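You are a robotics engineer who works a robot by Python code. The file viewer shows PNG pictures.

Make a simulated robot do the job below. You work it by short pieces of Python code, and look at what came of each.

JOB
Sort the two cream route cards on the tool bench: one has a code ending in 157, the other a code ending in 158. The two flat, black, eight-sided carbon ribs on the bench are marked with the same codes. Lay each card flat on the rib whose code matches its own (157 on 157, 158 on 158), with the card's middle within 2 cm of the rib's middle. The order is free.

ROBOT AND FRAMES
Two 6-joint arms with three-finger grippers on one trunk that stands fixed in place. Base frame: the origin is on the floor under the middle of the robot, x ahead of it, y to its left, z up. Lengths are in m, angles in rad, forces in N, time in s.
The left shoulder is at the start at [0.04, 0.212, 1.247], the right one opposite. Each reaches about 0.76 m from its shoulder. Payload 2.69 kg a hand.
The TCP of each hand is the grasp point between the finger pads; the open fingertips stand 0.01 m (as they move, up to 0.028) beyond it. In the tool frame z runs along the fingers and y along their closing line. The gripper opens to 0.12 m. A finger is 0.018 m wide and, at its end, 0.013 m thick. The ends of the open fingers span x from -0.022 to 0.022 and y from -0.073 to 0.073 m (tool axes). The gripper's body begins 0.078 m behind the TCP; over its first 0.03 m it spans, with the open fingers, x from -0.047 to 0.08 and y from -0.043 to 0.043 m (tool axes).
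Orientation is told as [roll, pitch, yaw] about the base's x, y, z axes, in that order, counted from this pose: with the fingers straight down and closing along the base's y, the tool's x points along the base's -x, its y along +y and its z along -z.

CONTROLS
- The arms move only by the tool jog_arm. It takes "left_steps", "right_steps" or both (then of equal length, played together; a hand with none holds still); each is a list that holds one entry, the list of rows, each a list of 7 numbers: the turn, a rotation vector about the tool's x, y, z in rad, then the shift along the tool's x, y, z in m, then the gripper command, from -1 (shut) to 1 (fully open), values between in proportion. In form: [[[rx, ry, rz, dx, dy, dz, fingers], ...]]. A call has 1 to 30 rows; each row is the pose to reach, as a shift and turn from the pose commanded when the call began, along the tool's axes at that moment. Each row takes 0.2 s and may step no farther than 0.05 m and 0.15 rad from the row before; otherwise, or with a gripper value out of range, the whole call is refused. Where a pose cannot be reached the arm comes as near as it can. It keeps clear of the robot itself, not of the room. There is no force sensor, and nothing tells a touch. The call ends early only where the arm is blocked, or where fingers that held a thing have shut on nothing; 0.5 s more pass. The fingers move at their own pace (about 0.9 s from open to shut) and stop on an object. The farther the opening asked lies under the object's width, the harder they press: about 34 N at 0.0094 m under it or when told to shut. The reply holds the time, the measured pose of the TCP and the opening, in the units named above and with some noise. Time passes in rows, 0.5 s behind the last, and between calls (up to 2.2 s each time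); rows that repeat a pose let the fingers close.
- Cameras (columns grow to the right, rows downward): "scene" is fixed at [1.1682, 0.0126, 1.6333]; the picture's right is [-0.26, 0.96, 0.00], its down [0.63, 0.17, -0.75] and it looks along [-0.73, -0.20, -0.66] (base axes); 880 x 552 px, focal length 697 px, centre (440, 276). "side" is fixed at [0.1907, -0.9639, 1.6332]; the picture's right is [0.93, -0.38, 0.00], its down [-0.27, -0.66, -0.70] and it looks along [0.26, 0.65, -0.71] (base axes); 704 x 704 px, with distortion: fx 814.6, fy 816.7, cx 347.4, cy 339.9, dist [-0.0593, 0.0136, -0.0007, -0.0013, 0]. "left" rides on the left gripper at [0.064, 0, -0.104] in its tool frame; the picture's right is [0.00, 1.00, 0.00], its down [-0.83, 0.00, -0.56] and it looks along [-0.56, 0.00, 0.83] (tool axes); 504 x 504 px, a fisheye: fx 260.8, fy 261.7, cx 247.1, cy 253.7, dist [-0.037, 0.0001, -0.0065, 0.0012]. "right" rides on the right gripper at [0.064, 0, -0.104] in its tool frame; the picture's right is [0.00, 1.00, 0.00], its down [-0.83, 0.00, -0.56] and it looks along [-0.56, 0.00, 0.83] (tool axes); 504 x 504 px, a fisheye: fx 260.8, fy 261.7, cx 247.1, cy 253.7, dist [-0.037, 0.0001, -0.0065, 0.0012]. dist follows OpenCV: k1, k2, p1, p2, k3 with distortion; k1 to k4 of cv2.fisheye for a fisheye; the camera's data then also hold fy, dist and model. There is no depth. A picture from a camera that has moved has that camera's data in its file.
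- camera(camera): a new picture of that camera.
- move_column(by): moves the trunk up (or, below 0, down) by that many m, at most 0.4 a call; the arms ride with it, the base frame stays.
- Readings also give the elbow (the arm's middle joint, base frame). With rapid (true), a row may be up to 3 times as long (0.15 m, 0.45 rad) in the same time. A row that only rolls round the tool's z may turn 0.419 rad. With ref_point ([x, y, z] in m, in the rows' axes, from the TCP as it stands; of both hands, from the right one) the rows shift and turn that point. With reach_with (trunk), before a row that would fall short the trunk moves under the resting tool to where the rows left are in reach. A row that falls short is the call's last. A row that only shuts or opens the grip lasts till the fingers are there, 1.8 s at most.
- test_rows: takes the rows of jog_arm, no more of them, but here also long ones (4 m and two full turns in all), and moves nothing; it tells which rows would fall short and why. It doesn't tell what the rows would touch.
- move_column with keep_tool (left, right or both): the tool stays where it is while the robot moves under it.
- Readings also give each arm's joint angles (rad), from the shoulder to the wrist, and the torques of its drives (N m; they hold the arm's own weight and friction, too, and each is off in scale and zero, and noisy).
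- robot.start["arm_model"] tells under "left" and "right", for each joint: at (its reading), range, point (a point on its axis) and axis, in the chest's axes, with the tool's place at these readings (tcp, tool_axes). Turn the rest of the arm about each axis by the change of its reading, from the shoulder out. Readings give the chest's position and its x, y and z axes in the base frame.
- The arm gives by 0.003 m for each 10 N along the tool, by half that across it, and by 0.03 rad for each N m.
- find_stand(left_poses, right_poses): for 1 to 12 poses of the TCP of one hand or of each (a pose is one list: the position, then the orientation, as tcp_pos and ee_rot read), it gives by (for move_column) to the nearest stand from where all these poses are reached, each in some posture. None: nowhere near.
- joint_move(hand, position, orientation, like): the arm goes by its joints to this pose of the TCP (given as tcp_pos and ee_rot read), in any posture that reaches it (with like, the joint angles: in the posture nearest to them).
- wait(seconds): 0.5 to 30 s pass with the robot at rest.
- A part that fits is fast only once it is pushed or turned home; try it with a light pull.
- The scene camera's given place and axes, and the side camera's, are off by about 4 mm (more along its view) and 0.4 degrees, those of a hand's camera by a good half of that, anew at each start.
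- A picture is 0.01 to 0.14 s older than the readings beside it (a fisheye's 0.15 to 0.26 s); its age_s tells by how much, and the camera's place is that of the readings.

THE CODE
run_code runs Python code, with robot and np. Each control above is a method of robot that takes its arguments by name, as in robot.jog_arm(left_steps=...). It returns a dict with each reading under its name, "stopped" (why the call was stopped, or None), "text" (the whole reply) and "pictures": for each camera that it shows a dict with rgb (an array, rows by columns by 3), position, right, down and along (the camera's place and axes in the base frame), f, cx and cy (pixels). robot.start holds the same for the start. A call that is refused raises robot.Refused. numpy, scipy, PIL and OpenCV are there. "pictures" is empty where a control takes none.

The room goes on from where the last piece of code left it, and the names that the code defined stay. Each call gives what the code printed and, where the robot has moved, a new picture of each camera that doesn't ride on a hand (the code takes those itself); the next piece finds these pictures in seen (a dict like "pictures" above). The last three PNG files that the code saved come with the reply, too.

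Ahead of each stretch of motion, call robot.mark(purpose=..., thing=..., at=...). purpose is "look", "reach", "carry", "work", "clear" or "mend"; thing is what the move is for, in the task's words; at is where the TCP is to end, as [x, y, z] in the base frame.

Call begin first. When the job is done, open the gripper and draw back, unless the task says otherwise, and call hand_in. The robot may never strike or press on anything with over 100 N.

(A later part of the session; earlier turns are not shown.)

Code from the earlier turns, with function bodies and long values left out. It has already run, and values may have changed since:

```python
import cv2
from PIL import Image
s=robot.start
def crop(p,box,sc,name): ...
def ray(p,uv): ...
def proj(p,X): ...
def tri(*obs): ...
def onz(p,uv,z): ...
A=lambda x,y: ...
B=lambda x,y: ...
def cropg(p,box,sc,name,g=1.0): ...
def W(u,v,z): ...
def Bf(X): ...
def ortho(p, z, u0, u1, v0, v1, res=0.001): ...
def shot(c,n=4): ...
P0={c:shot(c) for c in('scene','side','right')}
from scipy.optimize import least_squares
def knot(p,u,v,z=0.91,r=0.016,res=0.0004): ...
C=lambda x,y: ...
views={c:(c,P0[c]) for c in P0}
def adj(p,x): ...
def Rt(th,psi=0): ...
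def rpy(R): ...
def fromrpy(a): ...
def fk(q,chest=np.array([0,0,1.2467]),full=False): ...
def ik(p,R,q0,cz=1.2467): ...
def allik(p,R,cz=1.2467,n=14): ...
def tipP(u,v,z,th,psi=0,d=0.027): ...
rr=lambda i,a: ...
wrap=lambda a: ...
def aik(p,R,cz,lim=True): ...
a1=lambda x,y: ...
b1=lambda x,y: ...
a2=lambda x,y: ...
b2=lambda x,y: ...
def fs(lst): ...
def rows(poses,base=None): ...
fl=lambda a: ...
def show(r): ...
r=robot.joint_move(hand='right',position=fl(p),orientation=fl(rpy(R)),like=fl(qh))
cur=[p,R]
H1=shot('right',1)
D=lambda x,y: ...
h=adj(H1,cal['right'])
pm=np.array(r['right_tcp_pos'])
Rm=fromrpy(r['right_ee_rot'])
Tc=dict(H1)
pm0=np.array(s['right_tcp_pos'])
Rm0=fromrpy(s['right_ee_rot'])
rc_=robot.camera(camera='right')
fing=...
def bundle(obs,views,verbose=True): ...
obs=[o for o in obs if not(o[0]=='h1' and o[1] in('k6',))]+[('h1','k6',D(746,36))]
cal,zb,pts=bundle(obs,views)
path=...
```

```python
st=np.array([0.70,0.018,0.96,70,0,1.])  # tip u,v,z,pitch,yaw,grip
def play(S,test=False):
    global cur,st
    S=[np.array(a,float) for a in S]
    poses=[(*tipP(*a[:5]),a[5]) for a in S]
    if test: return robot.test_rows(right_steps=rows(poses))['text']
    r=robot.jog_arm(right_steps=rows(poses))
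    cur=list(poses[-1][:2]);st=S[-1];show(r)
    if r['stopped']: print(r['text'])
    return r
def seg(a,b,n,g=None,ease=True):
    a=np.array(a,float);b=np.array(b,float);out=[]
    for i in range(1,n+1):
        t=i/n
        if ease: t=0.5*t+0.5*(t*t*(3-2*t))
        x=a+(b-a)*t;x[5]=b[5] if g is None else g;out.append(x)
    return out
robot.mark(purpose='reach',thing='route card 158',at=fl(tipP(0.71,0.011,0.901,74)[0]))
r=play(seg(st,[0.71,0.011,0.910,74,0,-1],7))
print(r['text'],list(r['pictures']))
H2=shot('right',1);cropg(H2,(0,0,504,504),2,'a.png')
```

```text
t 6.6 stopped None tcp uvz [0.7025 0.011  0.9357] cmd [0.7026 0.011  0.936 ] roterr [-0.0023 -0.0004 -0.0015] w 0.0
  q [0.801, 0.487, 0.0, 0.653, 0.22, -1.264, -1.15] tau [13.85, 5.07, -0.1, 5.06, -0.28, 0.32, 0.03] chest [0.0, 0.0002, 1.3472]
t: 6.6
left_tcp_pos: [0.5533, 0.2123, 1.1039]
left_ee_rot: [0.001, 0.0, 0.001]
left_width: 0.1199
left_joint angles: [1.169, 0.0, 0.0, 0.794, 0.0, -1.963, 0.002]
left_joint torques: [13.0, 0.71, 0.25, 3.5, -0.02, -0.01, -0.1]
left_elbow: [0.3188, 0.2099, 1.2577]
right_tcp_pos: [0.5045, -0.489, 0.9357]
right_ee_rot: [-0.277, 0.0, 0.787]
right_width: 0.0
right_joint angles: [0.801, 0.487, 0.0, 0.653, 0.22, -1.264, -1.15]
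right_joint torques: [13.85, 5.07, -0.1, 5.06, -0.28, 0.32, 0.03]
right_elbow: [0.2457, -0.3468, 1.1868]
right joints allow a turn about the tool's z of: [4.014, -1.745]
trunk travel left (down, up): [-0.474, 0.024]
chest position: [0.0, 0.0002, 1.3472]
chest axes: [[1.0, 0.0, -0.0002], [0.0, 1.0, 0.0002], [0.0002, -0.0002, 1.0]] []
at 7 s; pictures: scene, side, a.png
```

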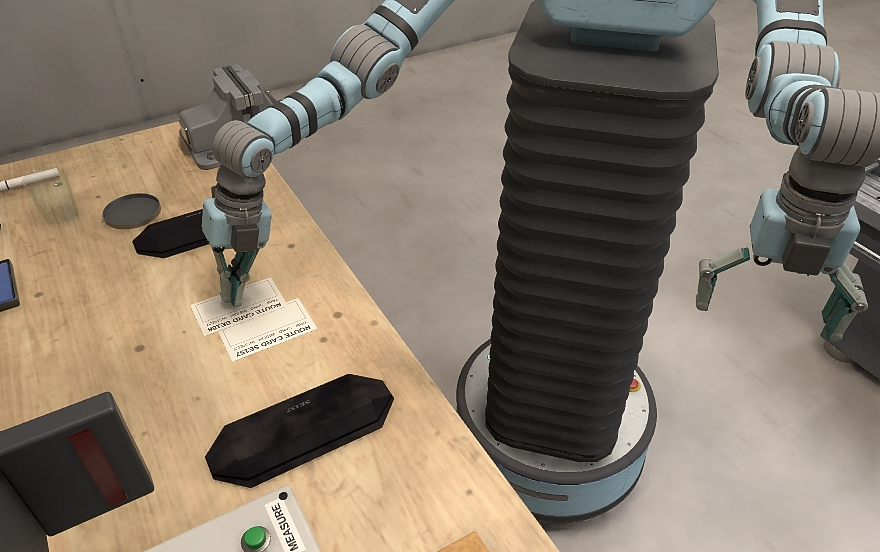

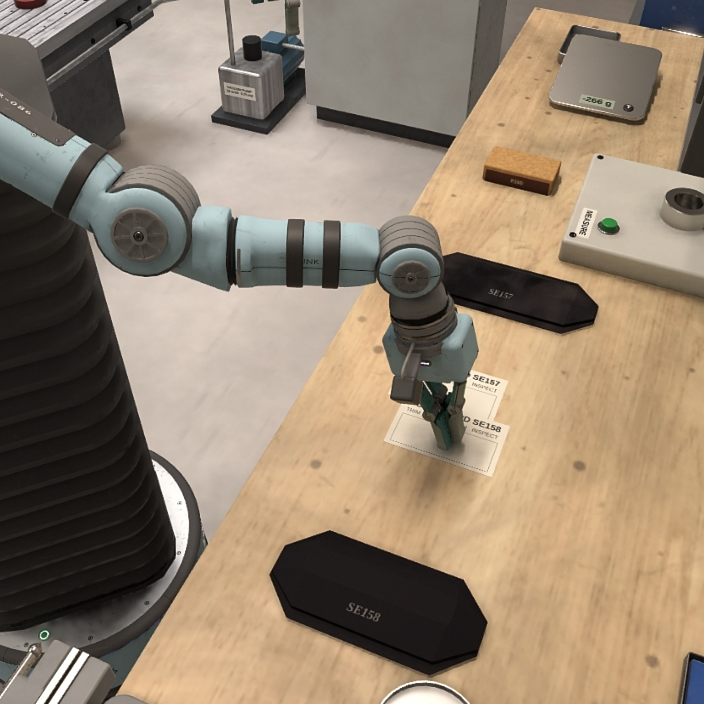

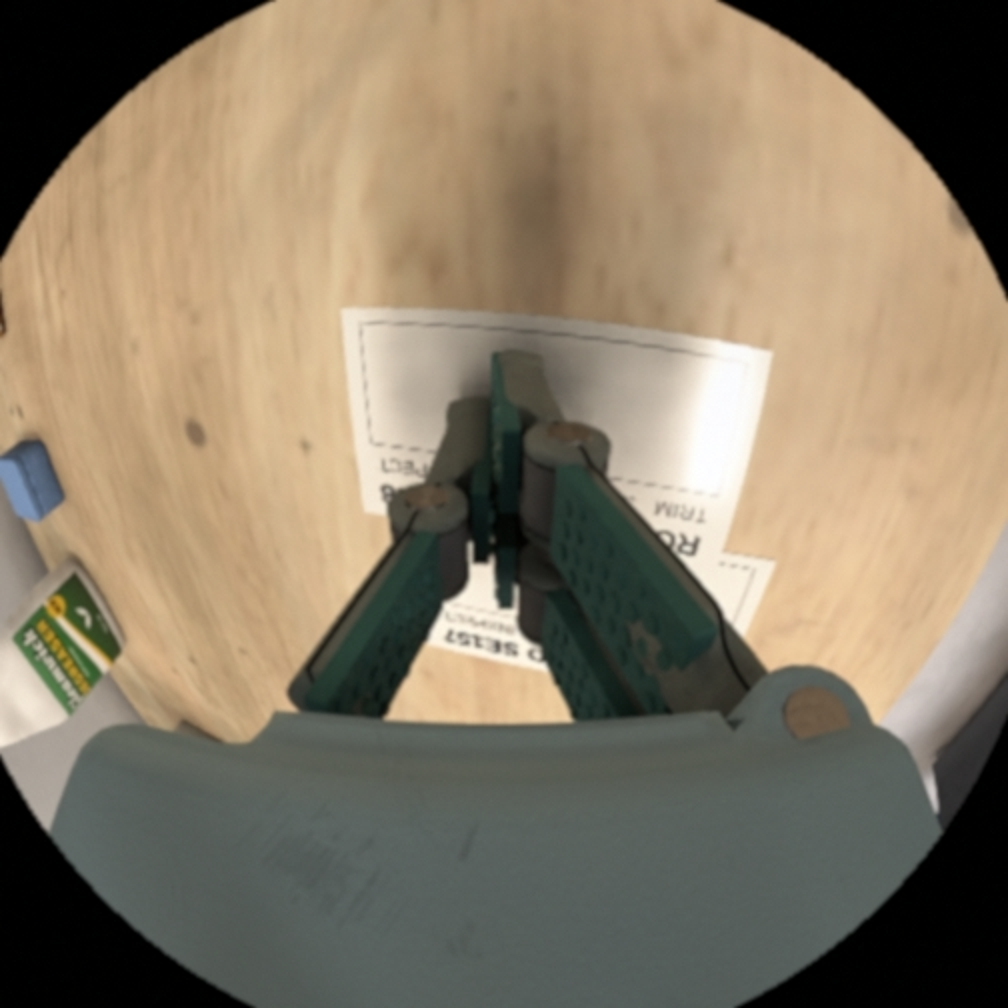

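```python
views['h2']=('right',H2)
for k,uv in {'158 near -y':D(773,351),'158 far -y':D(341,308),'158 far +y':D(364,512),'157 near -y':D(776,561),'k5':D(195.5,433)}.items(): obs.append(('h2',k,uv))
cal,zb,pts=bundle(obs,views)
T=adj(Tc,cal['right'])
for uv,x in[(D(492,353),.022),(D(541,356),.022),(D(487,398),.0087),(D(448,405),.0087)]:
    o,d=ray(T,uv);print(o+d*(x-o[0])/d[0])
r=play(seg(st,[0.71,0.011,0.9012,74,0,-1],3))
```

```text
z 0.8972934484331301 +- 0.0017459834615794027 rms 0.4990067167882599
[[-0.0019  0.0049  0.0036 -0.0056  0.0034  0.0039]
 [ 0.0015  0.0038 -0.0044 -0.0046 -0.0001 -0.0009]
 [ 0.0002  0.0028  0.003  -0.0007  0.0011 -0.0024]]
[-0.0001 -0.0004 -0.0002  0.0015  0.0008 -0.0013 -0.0003  0.0006  0.0012
 -0.0016  0.0013  0.0003  0.0004  0.0002 -0.0015  0.     -0.0014 -0.0003
 -0.0006 -0.      0.0005 -0.0005]
[]
{'157 far+y': array([0.7441, 0.1268]), '157 near -y': array([0.6174, 0.0505]), '157 near+y': array([0.6174, 0.1267]), '158 far +y': array([0.7647, 0.0598]), '158 far -y': array([ 0.7646, -0.0168]), '158 near -y': array([ 0.6373, -0.017 ]), 'k1': array([0.5802, 0.1145]), 'k2': array([0.6179, 0.1509]), 'k3': array([0.5407, 0.1572]), 'k4': array([ 0.5802, -0.0754]), 'k5': array([0.8505, 0.0357]), 'k6': array([ 0.6356, -0.1174]), 'k7': array([0.5665, 0.4647])}
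[ 0.022  -0.0009  0.0254]
[0.022  0.0114 0.0234]
[ 0.0087 -0.0021  0.0275]
[ 0.0087 -0.0122  0.0226]
t 7.5 stopped None tcp uvz [0.7025 0.01   0.9287] cmd [0.7026 0.011  0.9272] roterr [ 0.0017 -0.0017 -0.0022] w 0.0
  q [0.815, 0.482, 0.0, 0.59, 0.215, -1.211, -1.159] tau [13.99, 4.7, -0.12, 4.48, -0.27, 0.34, -0.05] chest [-0.0002, 0.0005, 1.3472]
at 8 s; pictures: scene, side
```

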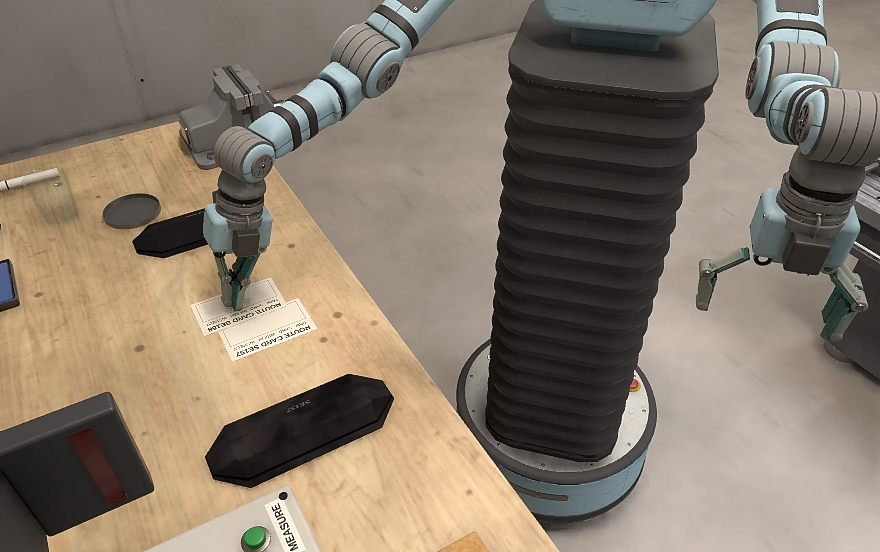

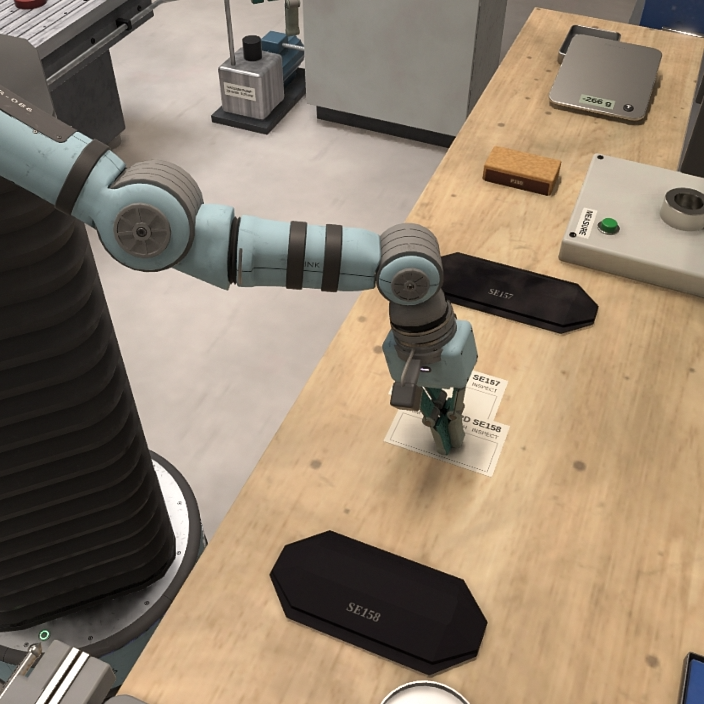

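```python
print(Bf(fk(r['right_joint angles'],np.array(r['chest position']))[0]))
r=play(seg(st,[0.71,0.011,0.8987,74,0,-1],2))
print(Bf(fk(r['right_joint angles'],np.array(r['chest position']))[0]))
H3=shot('right',1);cropg(H3,(0,0,504,504),2,'a.png')
```

```text
[0.7026 0.0106 0.9275]
t 8.4 stopped None tcp uvz [0.7023 0.01   0.9284] cmd [0.7026 0.011  0.9247] roterr [ 0.0037 -0.0017 -0.0022] w 0.0
  q [0.824, 0.478, 0.0, 0.571, 0.209, -1.199, -1.161] tau [11.33, 3.65, -0.16, 2.96, 0.04, -0.08, -0.05] chest [-0.0009, 0.0007, 1.3483]
[0.7024 0.0116 0.9276]
at 8 s; pictures: scene, side, a.png
```

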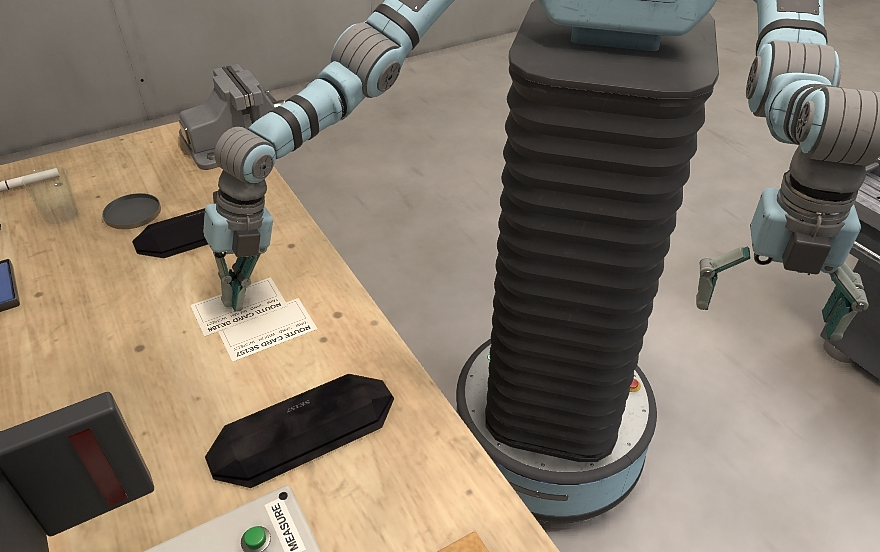

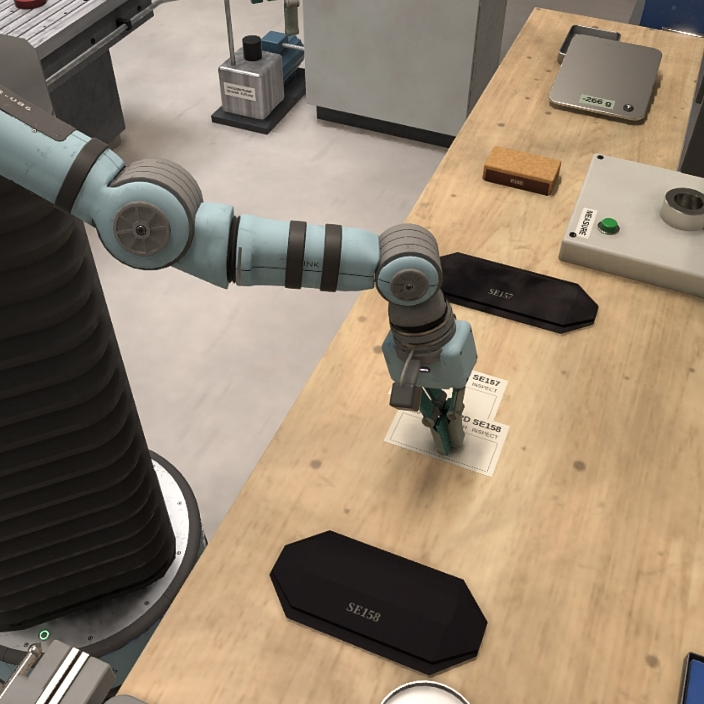

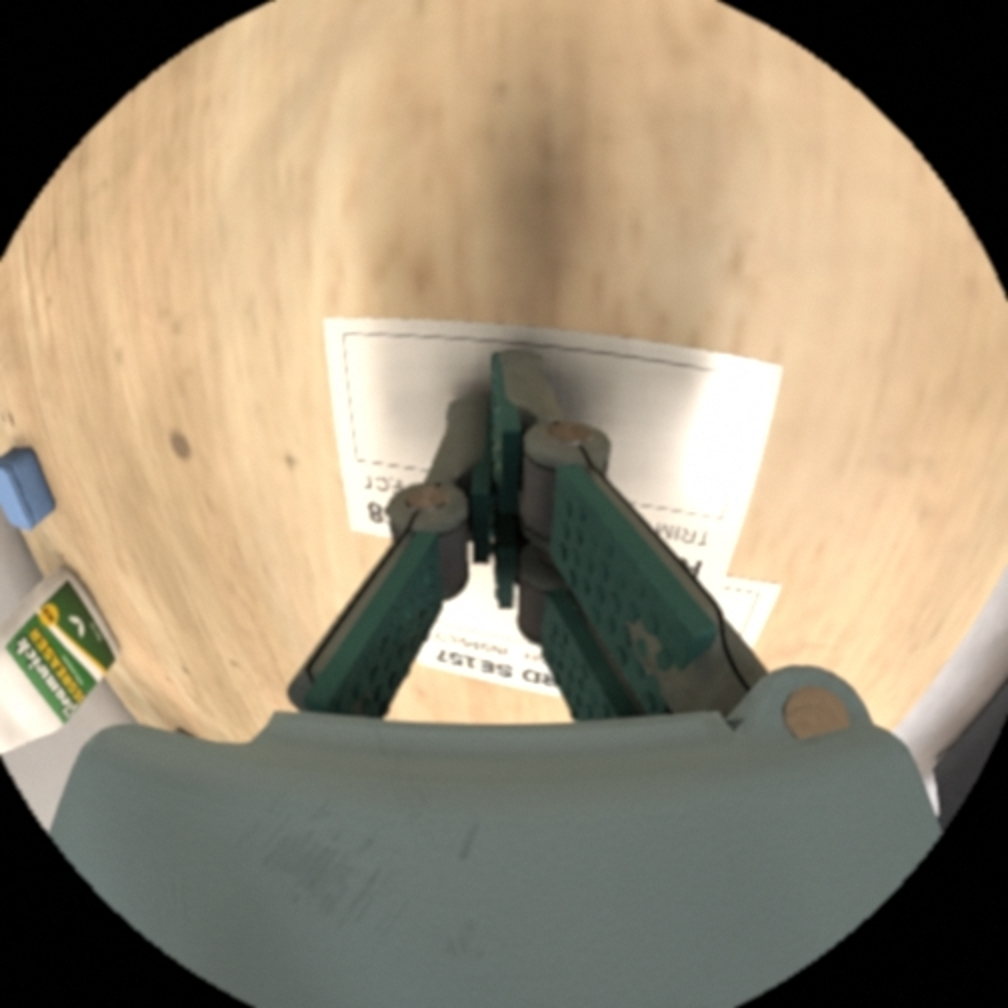

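```python
robot.mark(purpose='work',thing='route card 158',at=fl(tipP(0.552,-0.09,0.8995,74)[0]))
r=play(seg(st,[0.68,-0.018,0.8992,74,0,-1],4))
H=shot('right',1);cropg(H,(0,0,504,504),2,'a.png')
```

```text
t 9.5 stopped None tcp uvz [ 0.6732 -0.0168  0.9274] cmd [ 0.6726 -0.018   0.9252] roterr [ 0.0037 -0.004   0.0005] w 0.0
  q [0.541, 0.557, 0.0, 1.028, 0.335, -1.386, -1.056] tau [10.79, 6.4, -0.18, 3.88, -0.39, -0.04, -0.04] chest [-0.0002, 0.0, 1.3474]
at 10 s; pictures: scene, side, a.png
```

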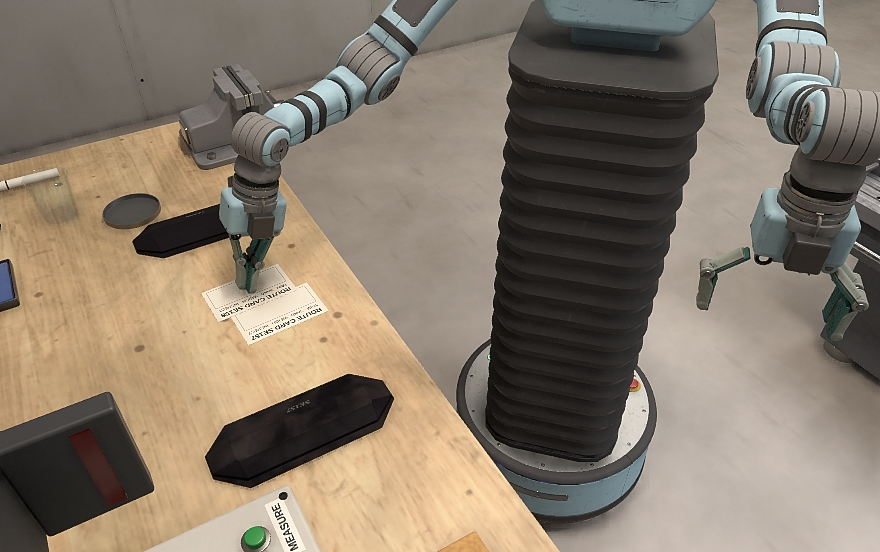

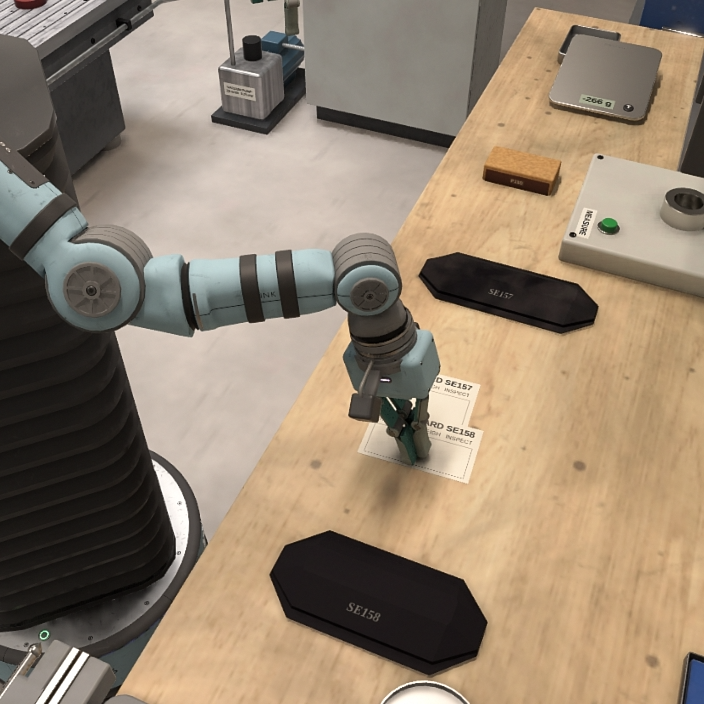

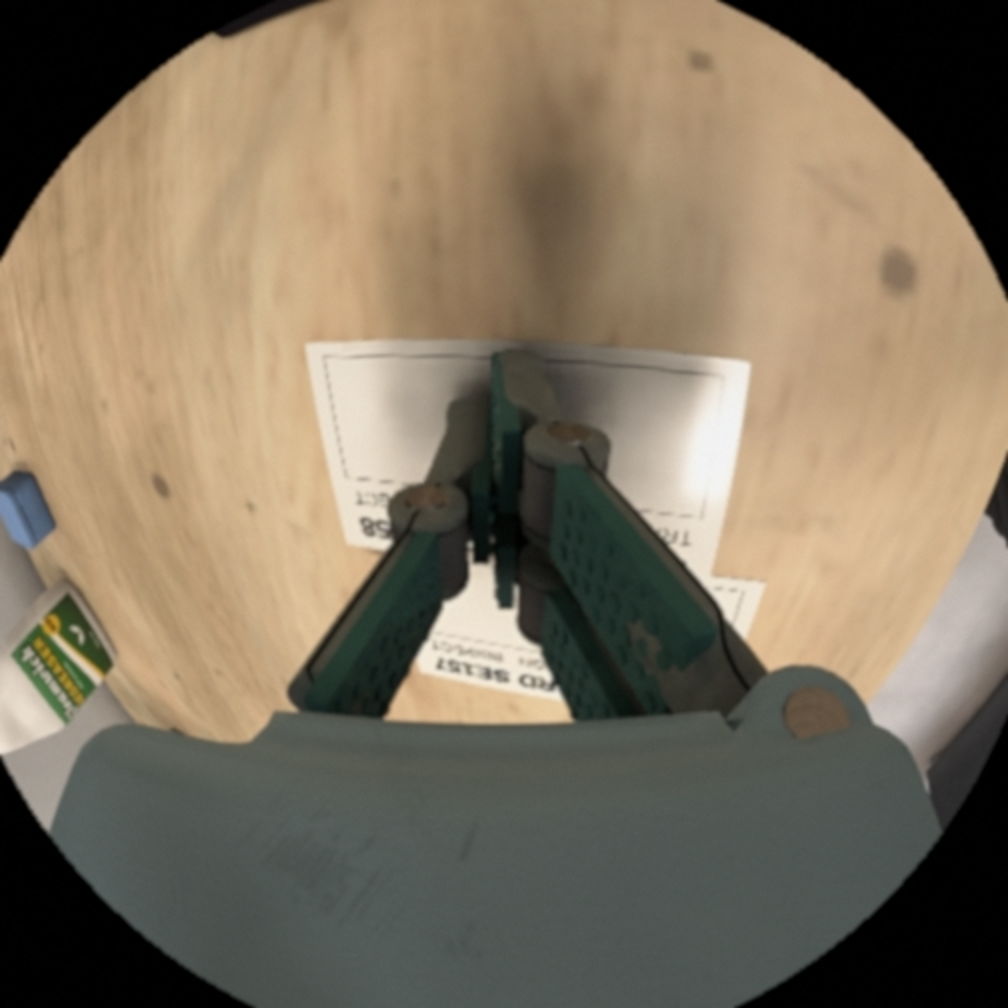

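```python
zb=0.8985
def hb(H,uvs,z=None):
    h=adj(H,cal['right']);return np.array([Bf(onz(h,D(*uv),z or zb))[:2] for uv in uvs])
print(hb(H3,[(782,366),(324,318),(352,530),(781,585)]))
print(hb(H,[(751,361),(305,342),(346,544),(767,582),(416,671),(712,574)]))
def oview(name='c.png',z=None,box=(0.45,0.83,-0.28,0.2),res=0.0006,src=None):
    src=src or seen
    ims=[]
    for c in('scene','side'):
        im=np.ascontiguousarray(ortho(adj(src[c],cal[c]),z or zb,*box,res))
        for u in np.arange(np.ceil(box[0]*20)/20,box[1],0.05):
            y=int(round((box[1]-u)/res));cv2.line(im,(0,y),(12,y),(255,0,0));cv2.putText(im,'%.2f'%u,(14,y+4),0,0.4,(255,0,0))
        for v in np.arange(np.ceil(box[2]*20)/20,box[3],0.05):
            x=int(round((box[3]-v)/res));cv2.line(im,(x,0),(x,12),(255,0,0));cv2.putText(im,'%.2f'%v,(x-14,24),0,0.4,(255,0,0))
        ims.append(im)
    Image.fromarray(np.hstack(ims)).save(name)
oview()
def reach(lst): return play([list(a)+[1] for a in lst],True)
for v,psi in[(-0.06,0),(-0.05,0),(-0.04,0),(-0.03,0),(-0.03,5),(-0.02,10),(0,10),(0,15),(0.02,20)]:
    print(v,psi,reach([(0.55,-0.08,0.95,60,0),(0.46,-0.08,0.9,0,0),(0.46,v,0.9,0,psi),(0.495,v,0.9,0,psi)])[:150])
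```

```text
[[ 0.6377 -0.0156]
 [ 0.765  -0.0157]
 [ 0.7658  0.0616]
 [ 0.6175  0.0524]]
[[ 0.6159 -0.044 ]
 [ 0.7426 -0.0365]
 [ 0.7389  0.0403]
 [ 0.5924  0.0229]
 [ 0.7168  0.1064]
 [ 0.6113  0.0233]]
-0.06 0 every row is in reach
-0.05 0 every row is in reach
-0.04 0 every row is in reach
-0.03 0 right hand would fall short: row 3 (row 3: the arm would meet the robot's body; short by 0.011 m and 0.0 rad; another posture of the arm reaches the l
-0.03 5 every row is in reach
-0.02 10 every row is in reach
0 10 every row is in reach
0 15 every row is in reach
0.02 20 every row is in reach
at 10 s; pictures: scene, side, c.png
```

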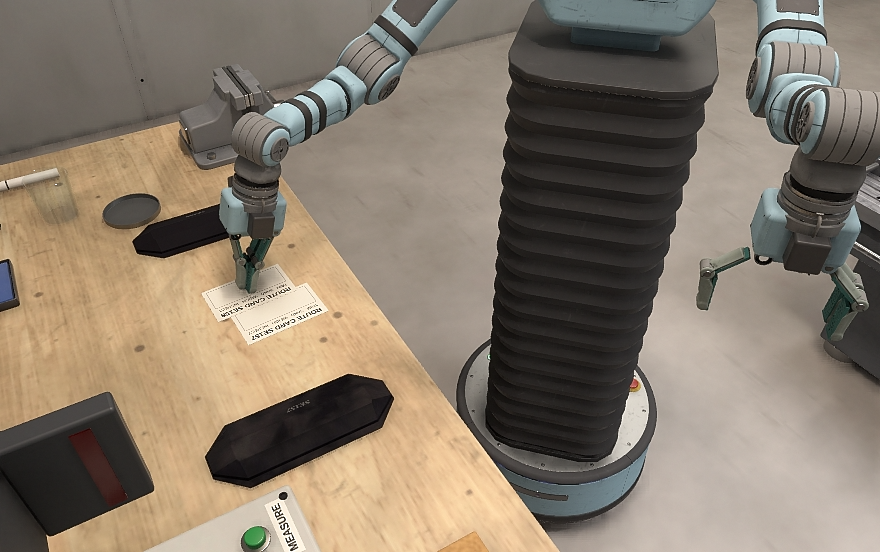

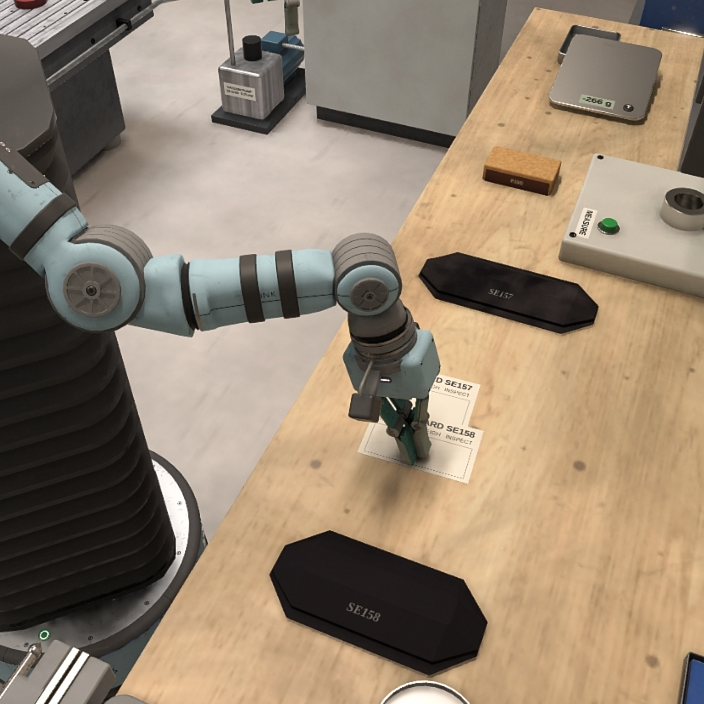

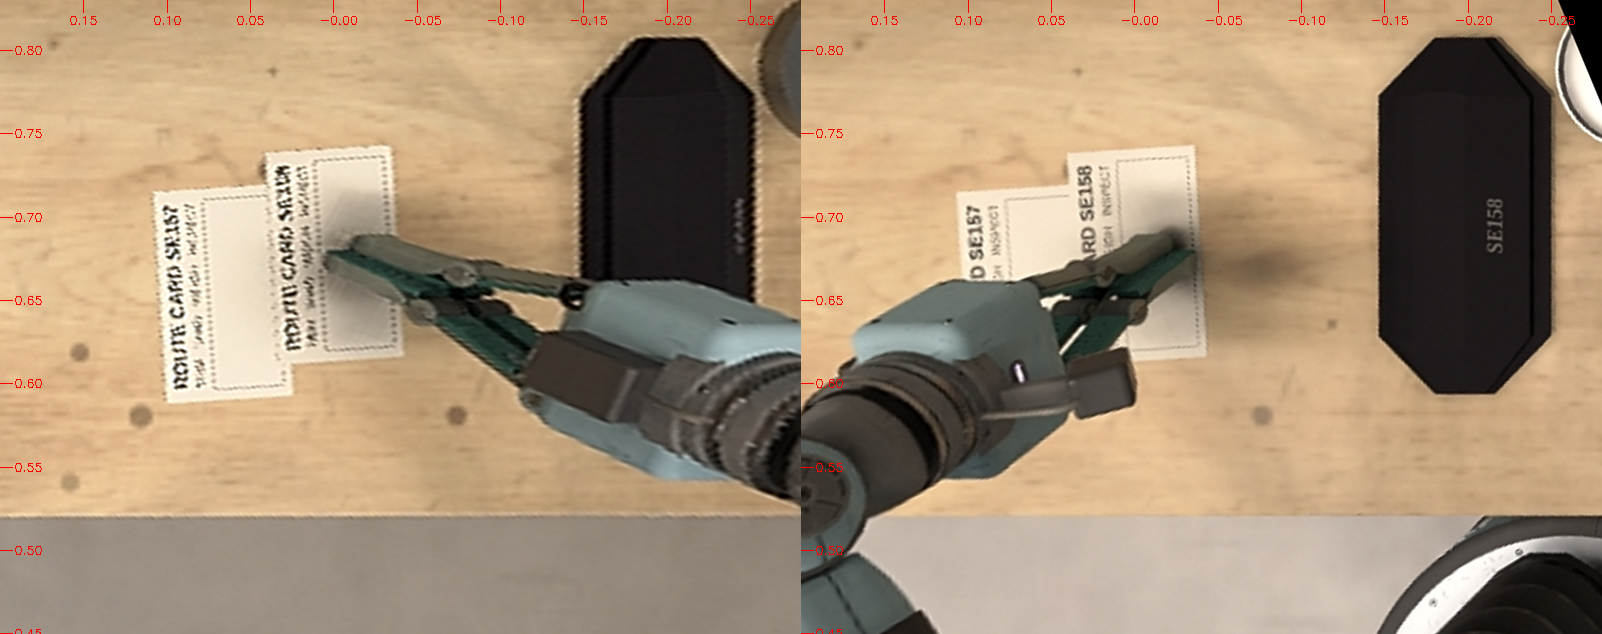

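```python
robot.mark(purpose='work',thing='route cards 158 and 157',at=fl(tipP(0.555,-0.09,0.900,74)[0]))
r=play(seg(st,[0.62,-0.06,0.900,74,-4,-1],5))
H=shot('right',1);cropg(H,(0,0,504,504),2,'a.png')
oview(src={c:shot(c,1) for c in('scene','side')})
```

```text
t 11.0 stopped None tcp uvz [ 0.6126 -0.0572  0.9273] cmd [ 0.6126 -0.0595  0.926 ] roterr [ 0.0067 -0.003   0.0004] w 0.0
  q [0.199, 0.682, 0.0, 1.477, 0.473, -1.492, -0.78] tau [5.03, 7.13, -0.06, 2.01, 0.04, -0.74, 0.03] chest [-0.0003, 0.0005, 1.3474]
at 11 s; pictures: scene, side, a.png, c.png
```

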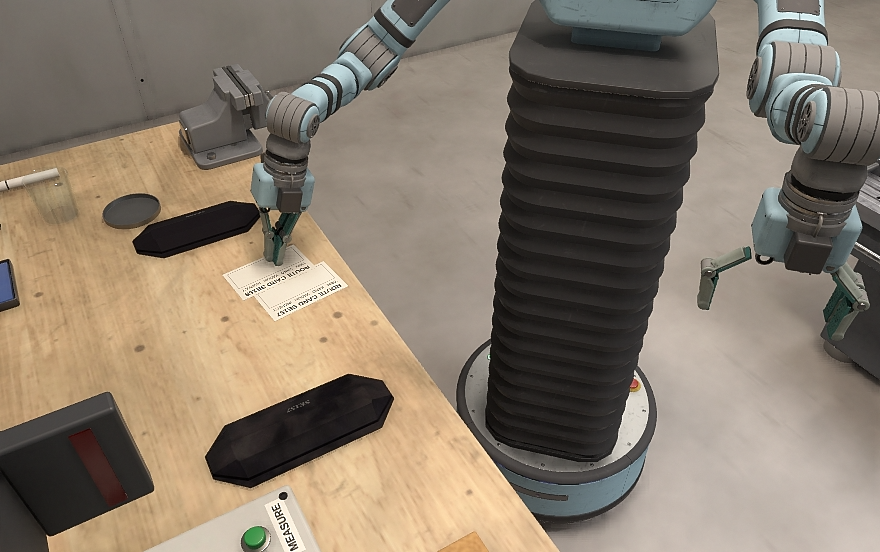

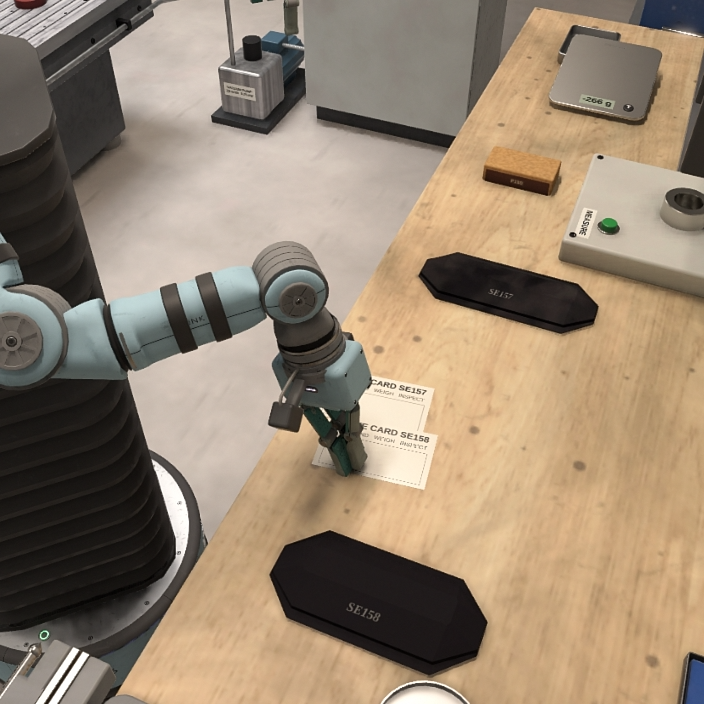

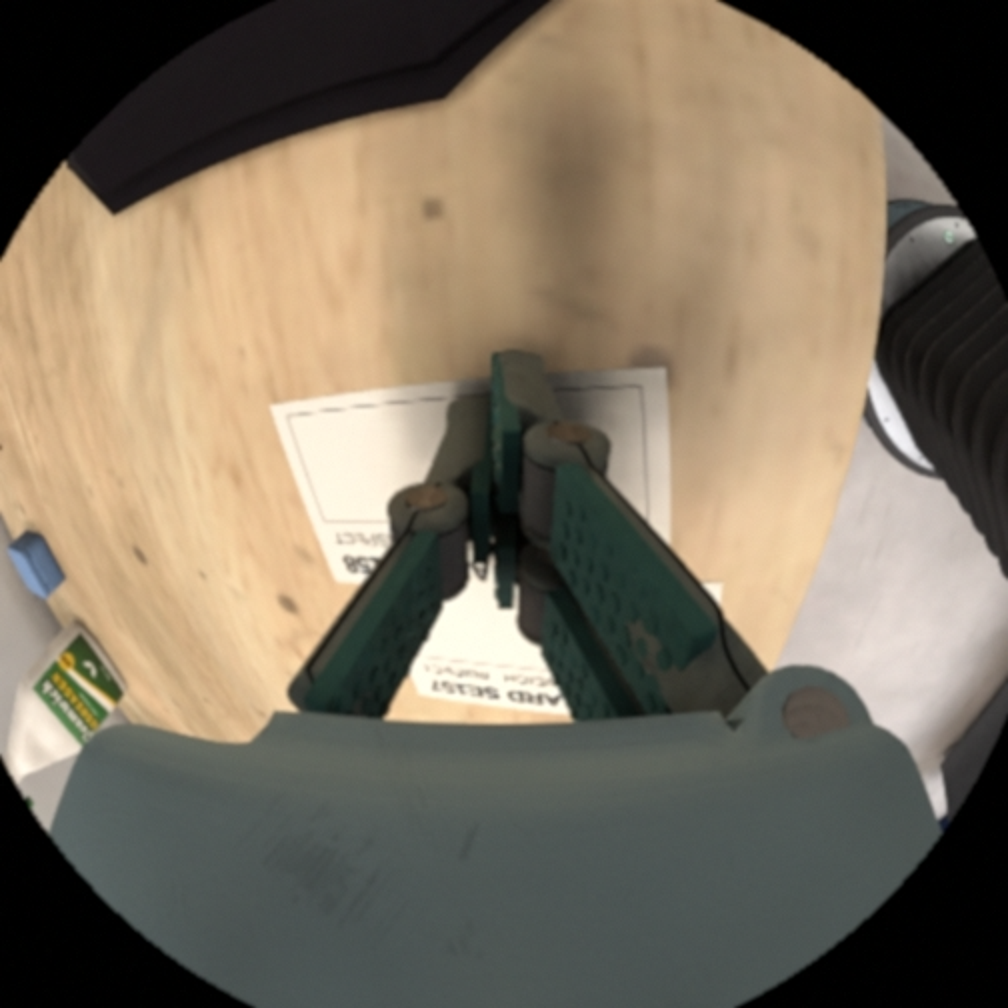

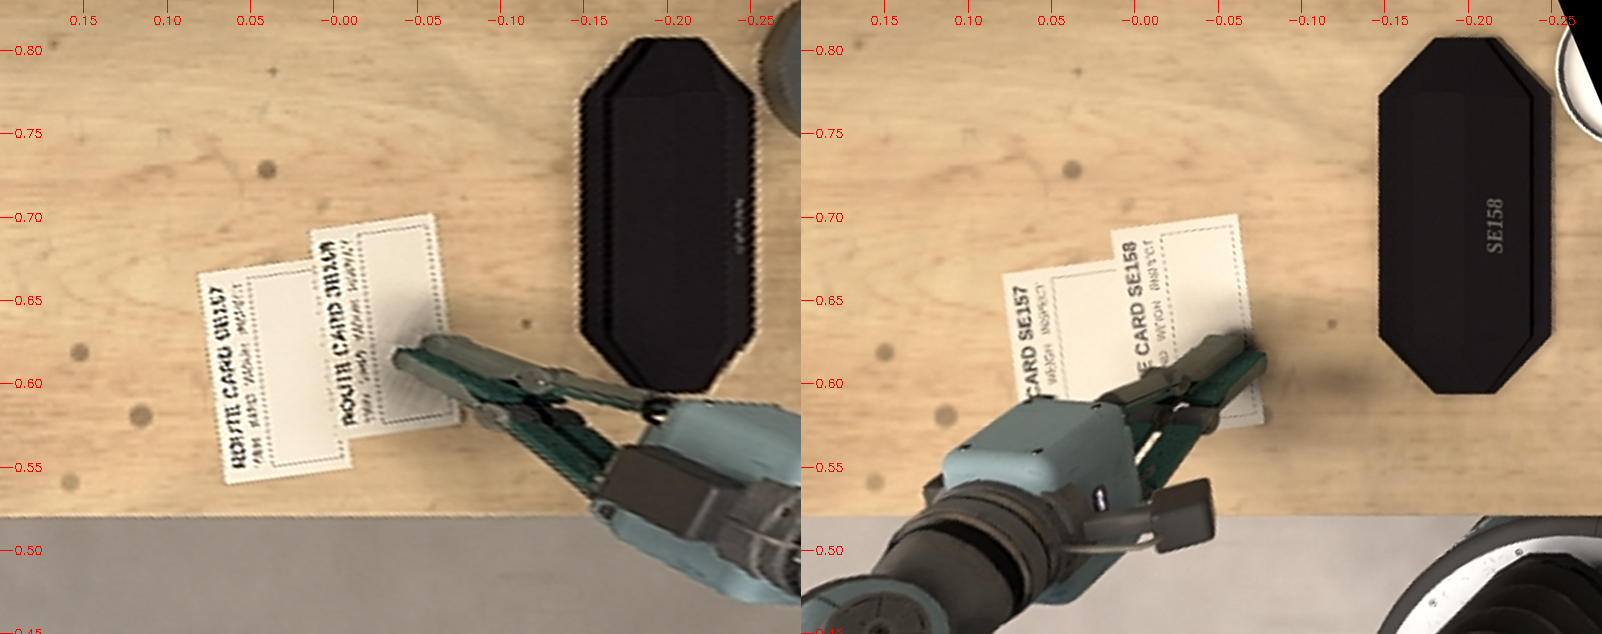

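```python
robot.mark(purpose='work',thing='route cards 158 and 157',at=fl(tipP(0.59,-0.07,0.9006,74)[0]))
S=[[0.623,-0.058,0.909,74,-4,-1],[0.652,-0.039,0.914,74,-2,-1],[0.681,-0.020,0.911,74,0,-1],[0.685,-0.018,0.905,74,0,-1],[0.685,-0.018,0.9003,74,0,-1]]
S+=seg(S[-1],[0.615,-0.058,0.9006,74,0,-1],5)
r=play(S)
H=shot('right',1);cropg(H,(0,0,504,504),2,'a.png')
oview(src={c:shot(c,1) for c in('scene','side')})
```

```text
t 13.3 stopped None tcp uvz [ 0.6078 -0.0586  0.9275] cmd [ 0.6076 -0.058   0.9266] roterr [0.0067 0.0004 0.0013] w 0.0
  q [0.173, 0.696, 0.0, 1.508, 0.497, -1.484, -0.827] tau [7.81, 7.88, -0.12, 3.28, -0.43, -0.01, -0.03] chest [-0.0007, -0.0003, 1.3474]
at 13 s; pictures: scene, side, a.png, c.png
```

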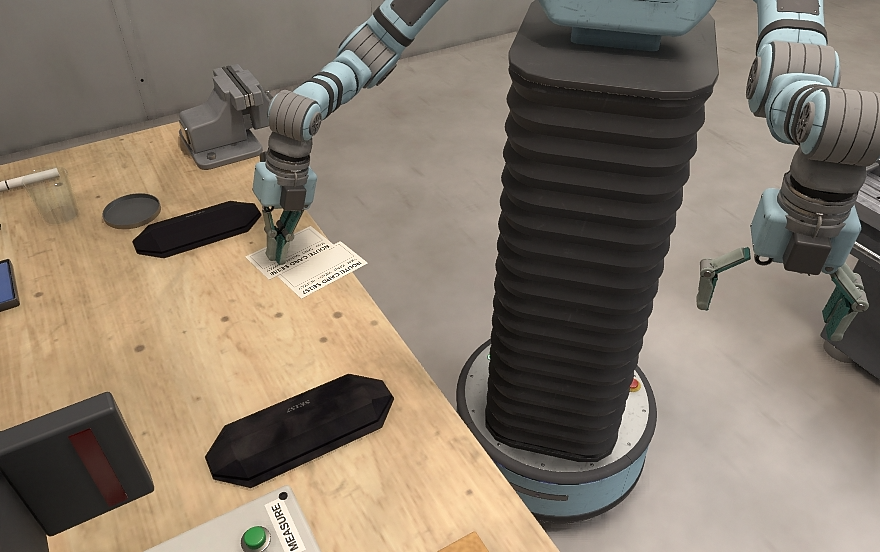

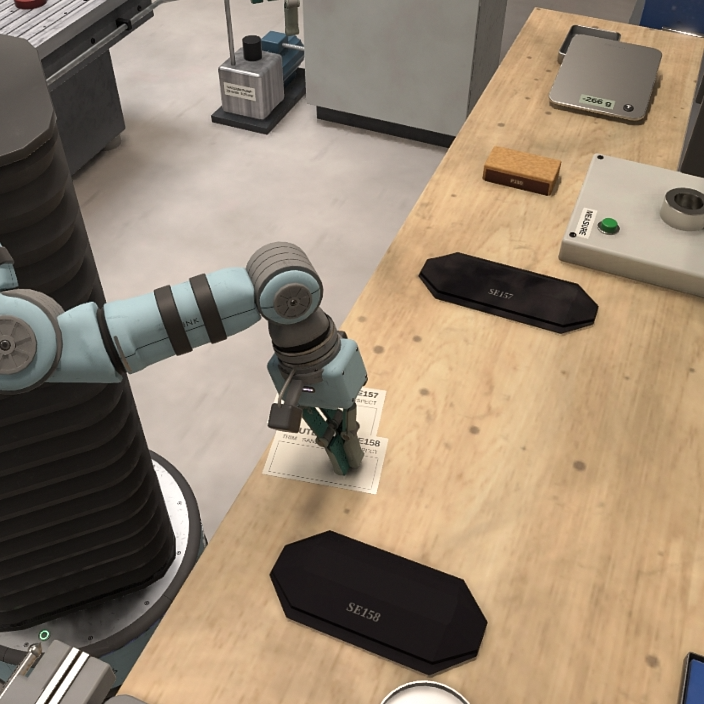

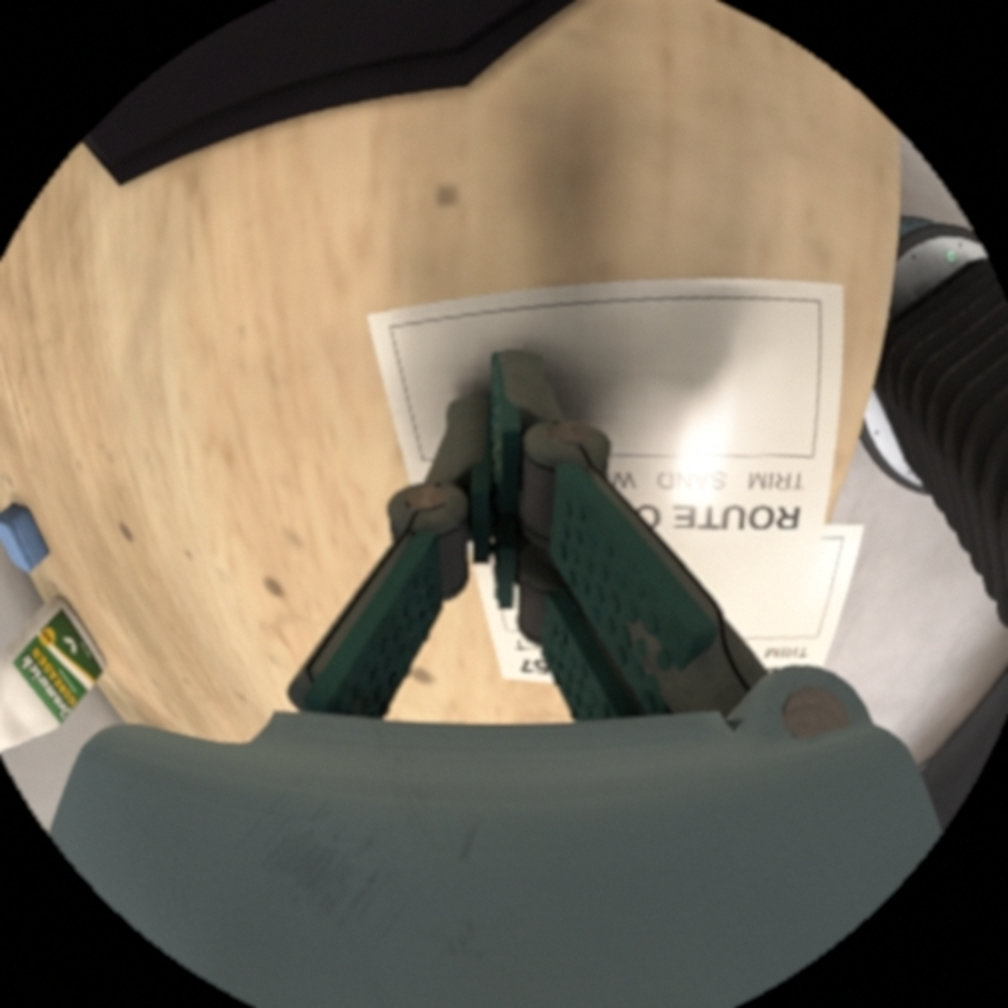

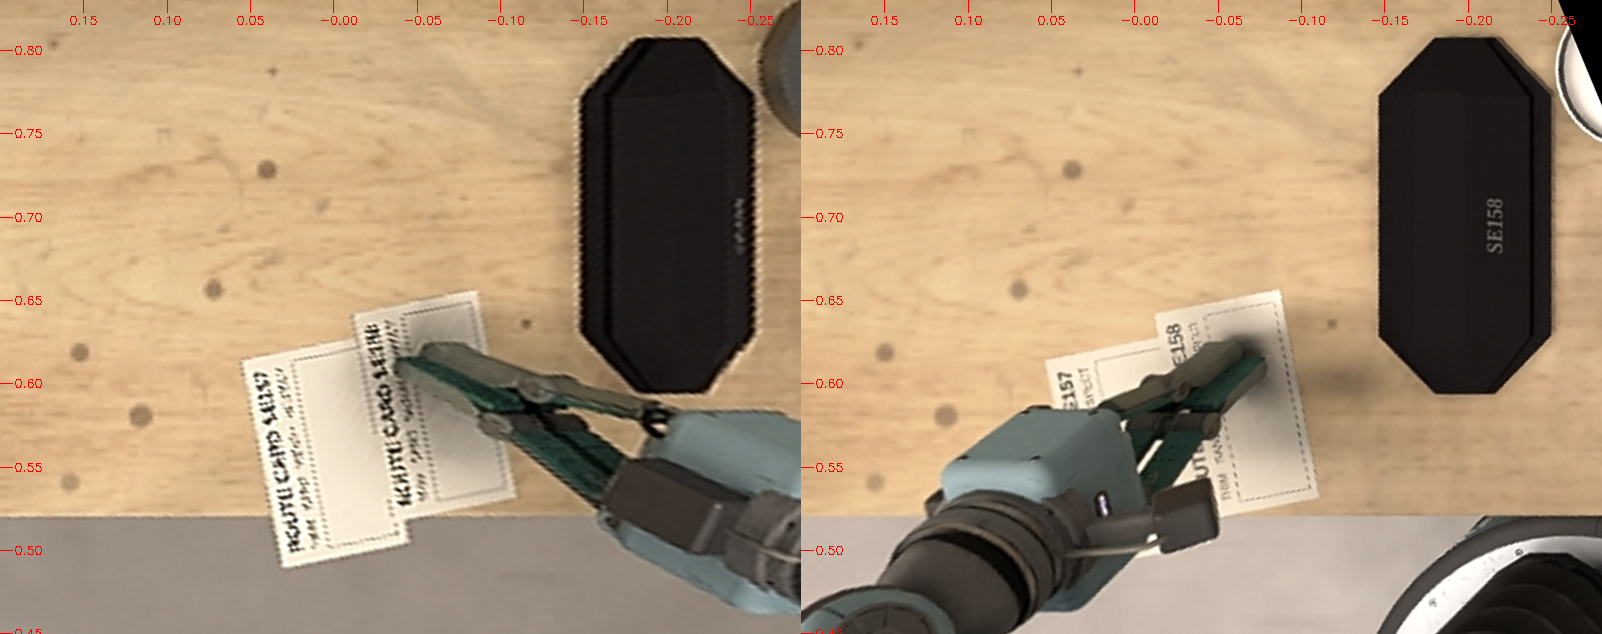

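```python
r=play(seg(st,[0.585,-0.061,0.9006,74,-2,-1],3))
H=shot('right',1);cropg(H,(0,0,504,504),2,'a.png')
oview(src={c:shot(c,1) for c in('scene','side')},box=(0.44,0.68,-0.15,0.09),res=0.0003)
```

```text
t 14.6 stopped None tcp uvz [ 0.5789 -0.0603  0.9275] cmd [ 0.5776 -0.0607  0.9266] roterr [0.0027 0.0004 0.0014] w 0.0
  q [0.072, 0.709, 0.0, 1.658, 0.499, -1.524, -0.702] tau [5.77, 7.43, -0.12, 3.34, -0.25, -0.08, -0.01] chest [-0.0002, 0.0, 1.3474]
at 15 s; pictures: scene, side, a.png, c.png
```

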